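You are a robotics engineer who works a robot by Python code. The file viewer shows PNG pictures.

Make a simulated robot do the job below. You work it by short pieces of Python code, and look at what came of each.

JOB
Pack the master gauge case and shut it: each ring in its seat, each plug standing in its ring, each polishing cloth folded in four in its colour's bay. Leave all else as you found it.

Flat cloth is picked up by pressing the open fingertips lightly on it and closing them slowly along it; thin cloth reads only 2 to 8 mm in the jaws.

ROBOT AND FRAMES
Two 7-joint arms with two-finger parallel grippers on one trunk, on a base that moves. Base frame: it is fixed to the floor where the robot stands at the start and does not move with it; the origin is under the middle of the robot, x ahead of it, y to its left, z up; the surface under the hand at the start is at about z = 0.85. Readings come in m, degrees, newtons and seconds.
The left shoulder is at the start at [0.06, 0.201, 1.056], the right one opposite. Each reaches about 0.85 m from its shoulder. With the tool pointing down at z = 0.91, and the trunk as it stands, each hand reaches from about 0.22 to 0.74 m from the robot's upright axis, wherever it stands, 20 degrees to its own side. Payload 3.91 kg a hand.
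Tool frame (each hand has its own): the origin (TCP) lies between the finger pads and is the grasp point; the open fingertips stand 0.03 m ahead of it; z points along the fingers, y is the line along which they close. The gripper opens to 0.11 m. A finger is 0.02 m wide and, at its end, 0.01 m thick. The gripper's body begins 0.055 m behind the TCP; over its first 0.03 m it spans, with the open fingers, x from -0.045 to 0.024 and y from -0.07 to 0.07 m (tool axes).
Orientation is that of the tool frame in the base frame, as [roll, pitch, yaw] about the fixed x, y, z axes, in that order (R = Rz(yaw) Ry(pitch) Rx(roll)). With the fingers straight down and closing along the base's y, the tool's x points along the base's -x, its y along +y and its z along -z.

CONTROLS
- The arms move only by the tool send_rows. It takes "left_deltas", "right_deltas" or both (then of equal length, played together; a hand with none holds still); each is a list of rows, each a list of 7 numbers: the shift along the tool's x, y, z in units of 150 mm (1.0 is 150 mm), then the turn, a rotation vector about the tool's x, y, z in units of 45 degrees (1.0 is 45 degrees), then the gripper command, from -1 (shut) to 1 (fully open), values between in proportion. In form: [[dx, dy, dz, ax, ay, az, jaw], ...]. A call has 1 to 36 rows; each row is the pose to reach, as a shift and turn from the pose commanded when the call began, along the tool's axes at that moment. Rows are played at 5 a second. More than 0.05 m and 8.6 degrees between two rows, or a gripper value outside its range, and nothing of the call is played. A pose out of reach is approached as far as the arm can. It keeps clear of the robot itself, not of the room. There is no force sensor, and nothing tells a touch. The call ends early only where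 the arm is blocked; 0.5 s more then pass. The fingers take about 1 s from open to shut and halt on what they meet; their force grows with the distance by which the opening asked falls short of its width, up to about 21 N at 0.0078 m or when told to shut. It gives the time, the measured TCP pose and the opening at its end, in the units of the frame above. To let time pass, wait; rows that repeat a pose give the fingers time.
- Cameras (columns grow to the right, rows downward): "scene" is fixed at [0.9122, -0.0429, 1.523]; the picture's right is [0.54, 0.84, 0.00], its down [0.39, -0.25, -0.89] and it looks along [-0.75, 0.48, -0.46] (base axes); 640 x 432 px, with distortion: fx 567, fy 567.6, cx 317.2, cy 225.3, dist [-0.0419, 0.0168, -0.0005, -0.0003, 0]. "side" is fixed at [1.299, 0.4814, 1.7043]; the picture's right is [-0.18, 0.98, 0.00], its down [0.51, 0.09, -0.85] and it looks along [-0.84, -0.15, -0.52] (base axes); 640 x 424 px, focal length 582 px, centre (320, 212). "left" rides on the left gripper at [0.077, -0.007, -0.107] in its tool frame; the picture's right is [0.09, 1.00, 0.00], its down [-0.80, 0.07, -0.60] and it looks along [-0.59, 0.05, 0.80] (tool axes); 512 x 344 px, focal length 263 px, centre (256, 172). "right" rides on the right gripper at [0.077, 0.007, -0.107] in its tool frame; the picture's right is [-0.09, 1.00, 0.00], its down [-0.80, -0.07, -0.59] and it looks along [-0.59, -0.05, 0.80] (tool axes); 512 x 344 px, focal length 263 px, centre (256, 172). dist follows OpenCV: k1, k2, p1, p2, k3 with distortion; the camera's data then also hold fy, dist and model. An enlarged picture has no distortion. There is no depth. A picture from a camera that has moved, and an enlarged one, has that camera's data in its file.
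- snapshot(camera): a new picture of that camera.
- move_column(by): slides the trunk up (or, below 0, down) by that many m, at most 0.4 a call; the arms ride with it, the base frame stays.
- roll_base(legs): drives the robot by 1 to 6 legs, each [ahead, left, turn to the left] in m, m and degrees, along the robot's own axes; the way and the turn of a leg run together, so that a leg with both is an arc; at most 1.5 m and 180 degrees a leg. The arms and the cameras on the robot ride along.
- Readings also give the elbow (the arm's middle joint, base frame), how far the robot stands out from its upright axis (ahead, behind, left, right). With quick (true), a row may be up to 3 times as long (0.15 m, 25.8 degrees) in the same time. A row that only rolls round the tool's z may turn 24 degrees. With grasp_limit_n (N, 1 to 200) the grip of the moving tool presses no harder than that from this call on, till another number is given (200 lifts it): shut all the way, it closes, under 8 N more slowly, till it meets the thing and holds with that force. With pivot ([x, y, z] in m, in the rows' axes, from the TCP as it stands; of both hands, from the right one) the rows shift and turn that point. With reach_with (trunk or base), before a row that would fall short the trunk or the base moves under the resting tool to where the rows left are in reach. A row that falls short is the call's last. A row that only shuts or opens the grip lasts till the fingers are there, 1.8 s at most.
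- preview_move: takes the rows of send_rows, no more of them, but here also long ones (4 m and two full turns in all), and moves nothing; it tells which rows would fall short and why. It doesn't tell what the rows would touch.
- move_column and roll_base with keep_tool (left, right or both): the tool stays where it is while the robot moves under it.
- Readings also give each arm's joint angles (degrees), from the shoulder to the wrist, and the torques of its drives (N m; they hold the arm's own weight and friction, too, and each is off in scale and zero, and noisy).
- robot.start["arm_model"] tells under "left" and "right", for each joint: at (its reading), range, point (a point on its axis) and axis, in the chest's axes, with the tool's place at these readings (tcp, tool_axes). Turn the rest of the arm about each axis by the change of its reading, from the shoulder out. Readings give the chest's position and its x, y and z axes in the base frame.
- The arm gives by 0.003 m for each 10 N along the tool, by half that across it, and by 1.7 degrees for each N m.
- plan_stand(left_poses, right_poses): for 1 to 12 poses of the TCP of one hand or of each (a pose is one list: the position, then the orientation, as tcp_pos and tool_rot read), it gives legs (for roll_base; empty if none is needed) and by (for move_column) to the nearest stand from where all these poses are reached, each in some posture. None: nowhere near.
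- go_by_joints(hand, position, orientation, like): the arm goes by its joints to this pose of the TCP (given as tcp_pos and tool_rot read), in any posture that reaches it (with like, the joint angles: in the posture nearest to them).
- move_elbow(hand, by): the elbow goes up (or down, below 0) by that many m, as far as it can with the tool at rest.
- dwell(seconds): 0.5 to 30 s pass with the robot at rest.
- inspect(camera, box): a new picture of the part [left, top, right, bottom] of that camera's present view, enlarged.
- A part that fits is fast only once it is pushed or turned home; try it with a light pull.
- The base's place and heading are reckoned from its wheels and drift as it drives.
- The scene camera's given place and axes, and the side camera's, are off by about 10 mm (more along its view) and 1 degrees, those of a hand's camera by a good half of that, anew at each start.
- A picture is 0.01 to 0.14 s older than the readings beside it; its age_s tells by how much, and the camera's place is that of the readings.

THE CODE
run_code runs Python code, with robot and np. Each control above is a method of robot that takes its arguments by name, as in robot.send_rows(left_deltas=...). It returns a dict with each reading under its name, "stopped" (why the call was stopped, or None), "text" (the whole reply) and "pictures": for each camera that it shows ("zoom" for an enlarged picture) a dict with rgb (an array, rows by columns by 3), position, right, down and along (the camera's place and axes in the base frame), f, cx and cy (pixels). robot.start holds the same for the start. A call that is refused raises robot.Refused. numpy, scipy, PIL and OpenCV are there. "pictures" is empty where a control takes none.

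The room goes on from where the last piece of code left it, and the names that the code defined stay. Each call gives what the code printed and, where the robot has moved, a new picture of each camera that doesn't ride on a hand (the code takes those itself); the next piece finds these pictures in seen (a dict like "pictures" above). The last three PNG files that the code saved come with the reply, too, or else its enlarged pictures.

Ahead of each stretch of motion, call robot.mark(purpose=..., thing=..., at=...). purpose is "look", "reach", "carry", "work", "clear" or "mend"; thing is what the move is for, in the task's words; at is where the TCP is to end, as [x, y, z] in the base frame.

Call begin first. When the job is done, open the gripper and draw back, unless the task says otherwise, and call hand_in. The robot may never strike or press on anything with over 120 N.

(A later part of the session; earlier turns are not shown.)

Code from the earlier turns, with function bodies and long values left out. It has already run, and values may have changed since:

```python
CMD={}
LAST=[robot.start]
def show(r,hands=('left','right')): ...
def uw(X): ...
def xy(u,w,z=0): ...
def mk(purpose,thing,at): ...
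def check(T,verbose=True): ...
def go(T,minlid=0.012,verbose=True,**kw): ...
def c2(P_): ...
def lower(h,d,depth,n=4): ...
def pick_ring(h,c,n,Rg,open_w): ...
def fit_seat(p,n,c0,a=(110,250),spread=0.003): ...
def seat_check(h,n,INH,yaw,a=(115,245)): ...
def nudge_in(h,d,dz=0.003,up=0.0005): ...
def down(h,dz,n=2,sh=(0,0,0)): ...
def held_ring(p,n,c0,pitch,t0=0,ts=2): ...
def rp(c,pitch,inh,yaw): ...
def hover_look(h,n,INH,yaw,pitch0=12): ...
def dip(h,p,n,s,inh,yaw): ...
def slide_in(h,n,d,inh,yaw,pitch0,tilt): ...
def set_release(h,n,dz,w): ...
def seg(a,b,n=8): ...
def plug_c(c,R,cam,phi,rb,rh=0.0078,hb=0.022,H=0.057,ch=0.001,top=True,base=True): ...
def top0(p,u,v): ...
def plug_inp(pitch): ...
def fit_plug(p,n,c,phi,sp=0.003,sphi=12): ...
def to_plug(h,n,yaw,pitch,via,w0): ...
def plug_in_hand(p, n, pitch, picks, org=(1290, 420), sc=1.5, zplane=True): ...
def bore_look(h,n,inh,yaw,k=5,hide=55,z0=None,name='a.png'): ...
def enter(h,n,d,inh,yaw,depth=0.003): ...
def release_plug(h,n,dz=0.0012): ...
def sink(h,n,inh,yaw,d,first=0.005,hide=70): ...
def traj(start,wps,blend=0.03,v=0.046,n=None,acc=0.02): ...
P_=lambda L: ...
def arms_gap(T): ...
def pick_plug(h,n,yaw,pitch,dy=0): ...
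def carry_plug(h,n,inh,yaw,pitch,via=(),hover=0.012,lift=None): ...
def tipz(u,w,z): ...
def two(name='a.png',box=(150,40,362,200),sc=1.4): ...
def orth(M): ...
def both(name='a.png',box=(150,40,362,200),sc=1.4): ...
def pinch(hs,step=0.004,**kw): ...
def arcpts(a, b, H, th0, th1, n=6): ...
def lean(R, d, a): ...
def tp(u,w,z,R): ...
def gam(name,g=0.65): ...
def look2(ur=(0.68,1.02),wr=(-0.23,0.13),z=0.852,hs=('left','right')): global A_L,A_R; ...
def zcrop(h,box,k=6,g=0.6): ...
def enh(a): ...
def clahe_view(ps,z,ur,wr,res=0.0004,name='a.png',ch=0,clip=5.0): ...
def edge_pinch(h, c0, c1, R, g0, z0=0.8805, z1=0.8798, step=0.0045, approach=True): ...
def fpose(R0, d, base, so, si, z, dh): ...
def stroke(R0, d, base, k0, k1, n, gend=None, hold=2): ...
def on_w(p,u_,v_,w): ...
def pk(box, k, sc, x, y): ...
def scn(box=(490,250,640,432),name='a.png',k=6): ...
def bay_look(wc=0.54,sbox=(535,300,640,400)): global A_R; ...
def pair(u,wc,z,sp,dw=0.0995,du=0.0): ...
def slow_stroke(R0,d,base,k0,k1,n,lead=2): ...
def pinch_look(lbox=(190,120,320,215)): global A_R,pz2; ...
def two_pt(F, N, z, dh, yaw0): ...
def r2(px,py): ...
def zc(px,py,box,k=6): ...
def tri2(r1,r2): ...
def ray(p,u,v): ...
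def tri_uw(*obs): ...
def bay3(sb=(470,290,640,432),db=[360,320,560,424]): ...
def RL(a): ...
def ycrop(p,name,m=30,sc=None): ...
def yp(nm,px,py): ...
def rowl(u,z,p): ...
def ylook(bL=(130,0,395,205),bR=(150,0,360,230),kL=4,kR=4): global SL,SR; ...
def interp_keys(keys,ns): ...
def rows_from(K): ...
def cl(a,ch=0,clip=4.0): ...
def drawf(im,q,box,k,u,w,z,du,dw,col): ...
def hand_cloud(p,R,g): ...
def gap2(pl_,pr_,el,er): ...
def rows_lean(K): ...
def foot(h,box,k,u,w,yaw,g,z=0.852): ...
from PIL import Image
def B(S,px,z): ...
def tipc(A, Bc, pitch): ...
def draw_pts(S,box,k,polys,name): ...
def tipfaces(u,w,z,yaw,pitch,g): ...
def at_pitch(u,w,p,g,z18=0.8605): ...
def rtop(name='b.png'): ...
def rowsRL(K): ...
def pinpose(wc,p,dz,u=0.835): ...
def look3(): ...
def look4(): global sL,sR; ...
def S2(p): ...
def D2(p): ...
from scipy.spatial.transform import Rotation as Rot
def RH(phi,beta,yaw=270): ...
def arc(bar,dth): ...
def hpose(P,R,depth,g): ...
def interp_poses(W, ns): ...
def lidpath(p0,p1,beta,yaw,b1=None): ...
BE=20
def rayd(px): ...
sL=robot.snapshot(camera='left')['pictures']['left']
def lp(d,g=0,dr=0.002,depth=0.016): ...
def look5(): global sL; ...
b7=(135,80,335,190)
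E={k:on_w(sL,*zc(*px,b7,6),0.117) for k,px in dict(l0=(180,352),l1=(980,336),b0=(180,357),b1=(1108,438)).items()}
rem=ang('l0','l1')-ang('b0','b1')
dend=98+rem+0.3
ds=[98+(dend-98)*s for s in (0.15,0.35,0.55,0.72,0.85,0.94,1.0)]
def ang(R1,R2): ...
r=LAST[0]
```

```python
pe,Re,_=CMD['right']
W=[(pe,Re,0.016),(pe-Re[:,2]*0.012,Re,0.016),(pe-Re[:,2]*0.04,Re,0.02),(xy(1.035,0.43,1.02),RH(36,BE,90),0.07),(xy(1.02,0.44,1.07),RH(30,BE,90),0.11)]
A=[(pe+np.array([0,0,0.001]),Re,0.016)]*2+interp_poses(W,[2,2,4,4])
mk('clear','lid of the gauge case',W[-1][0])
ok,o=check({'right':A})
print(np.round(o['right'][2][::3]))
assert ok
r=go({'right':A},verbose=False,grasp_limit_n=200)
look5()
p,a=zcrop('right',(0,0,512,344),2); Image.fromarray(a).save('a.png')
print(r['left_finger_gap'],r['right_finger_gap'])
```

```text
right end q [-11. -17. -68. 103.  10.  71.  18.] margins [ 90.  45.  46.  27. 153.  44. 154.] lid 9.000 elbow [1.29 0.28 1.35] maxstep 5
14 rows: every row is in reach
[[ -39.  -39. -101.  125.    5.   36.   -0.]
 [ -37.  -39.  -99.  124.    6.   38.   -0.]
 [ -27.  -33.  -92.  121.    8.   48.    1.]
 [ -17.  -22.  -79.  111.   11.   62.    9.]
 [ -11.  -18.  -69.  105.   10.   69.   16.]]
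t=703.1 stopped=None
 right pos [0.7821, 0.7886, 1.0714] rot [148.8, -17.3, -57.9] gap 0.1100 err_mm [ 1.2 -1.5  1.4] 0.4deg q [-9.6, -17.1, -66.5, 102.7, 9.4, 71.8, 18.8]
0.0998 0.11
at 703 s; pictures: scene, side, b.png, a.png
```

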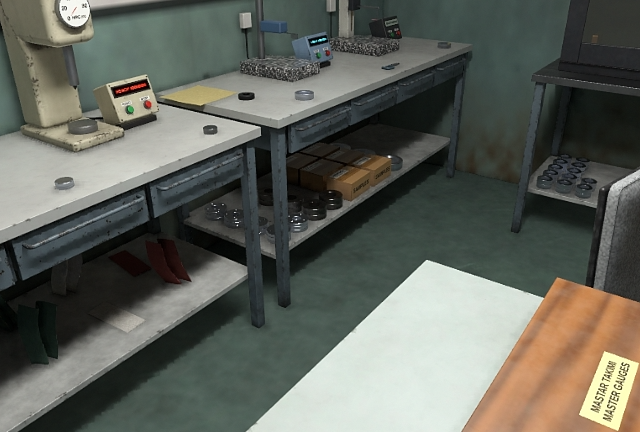

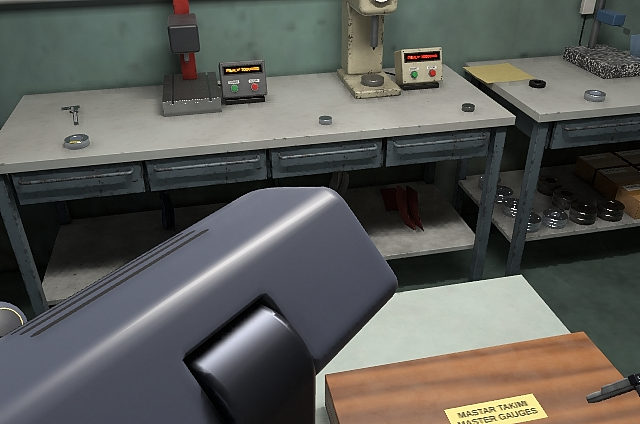

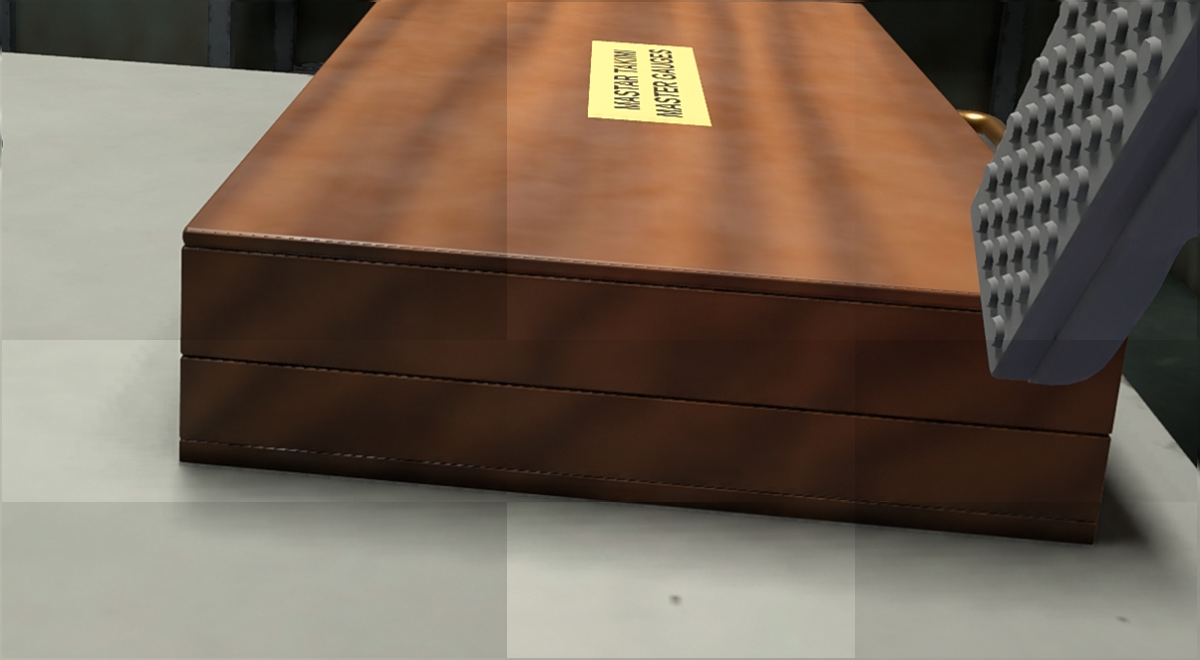

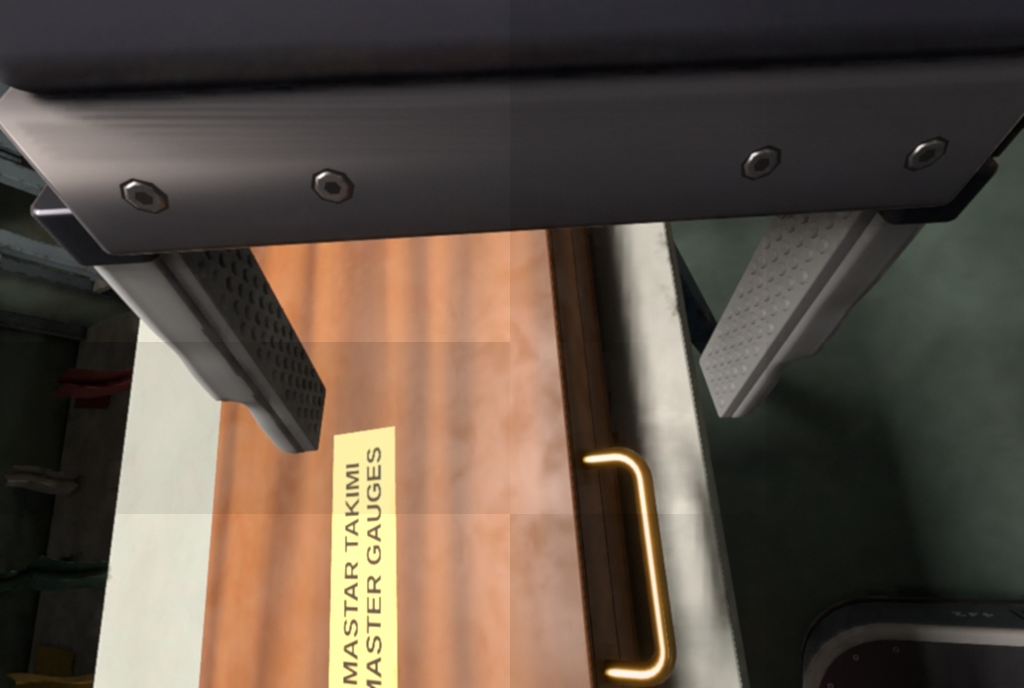

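Request:
hand_in()

```text
Handed in.
```

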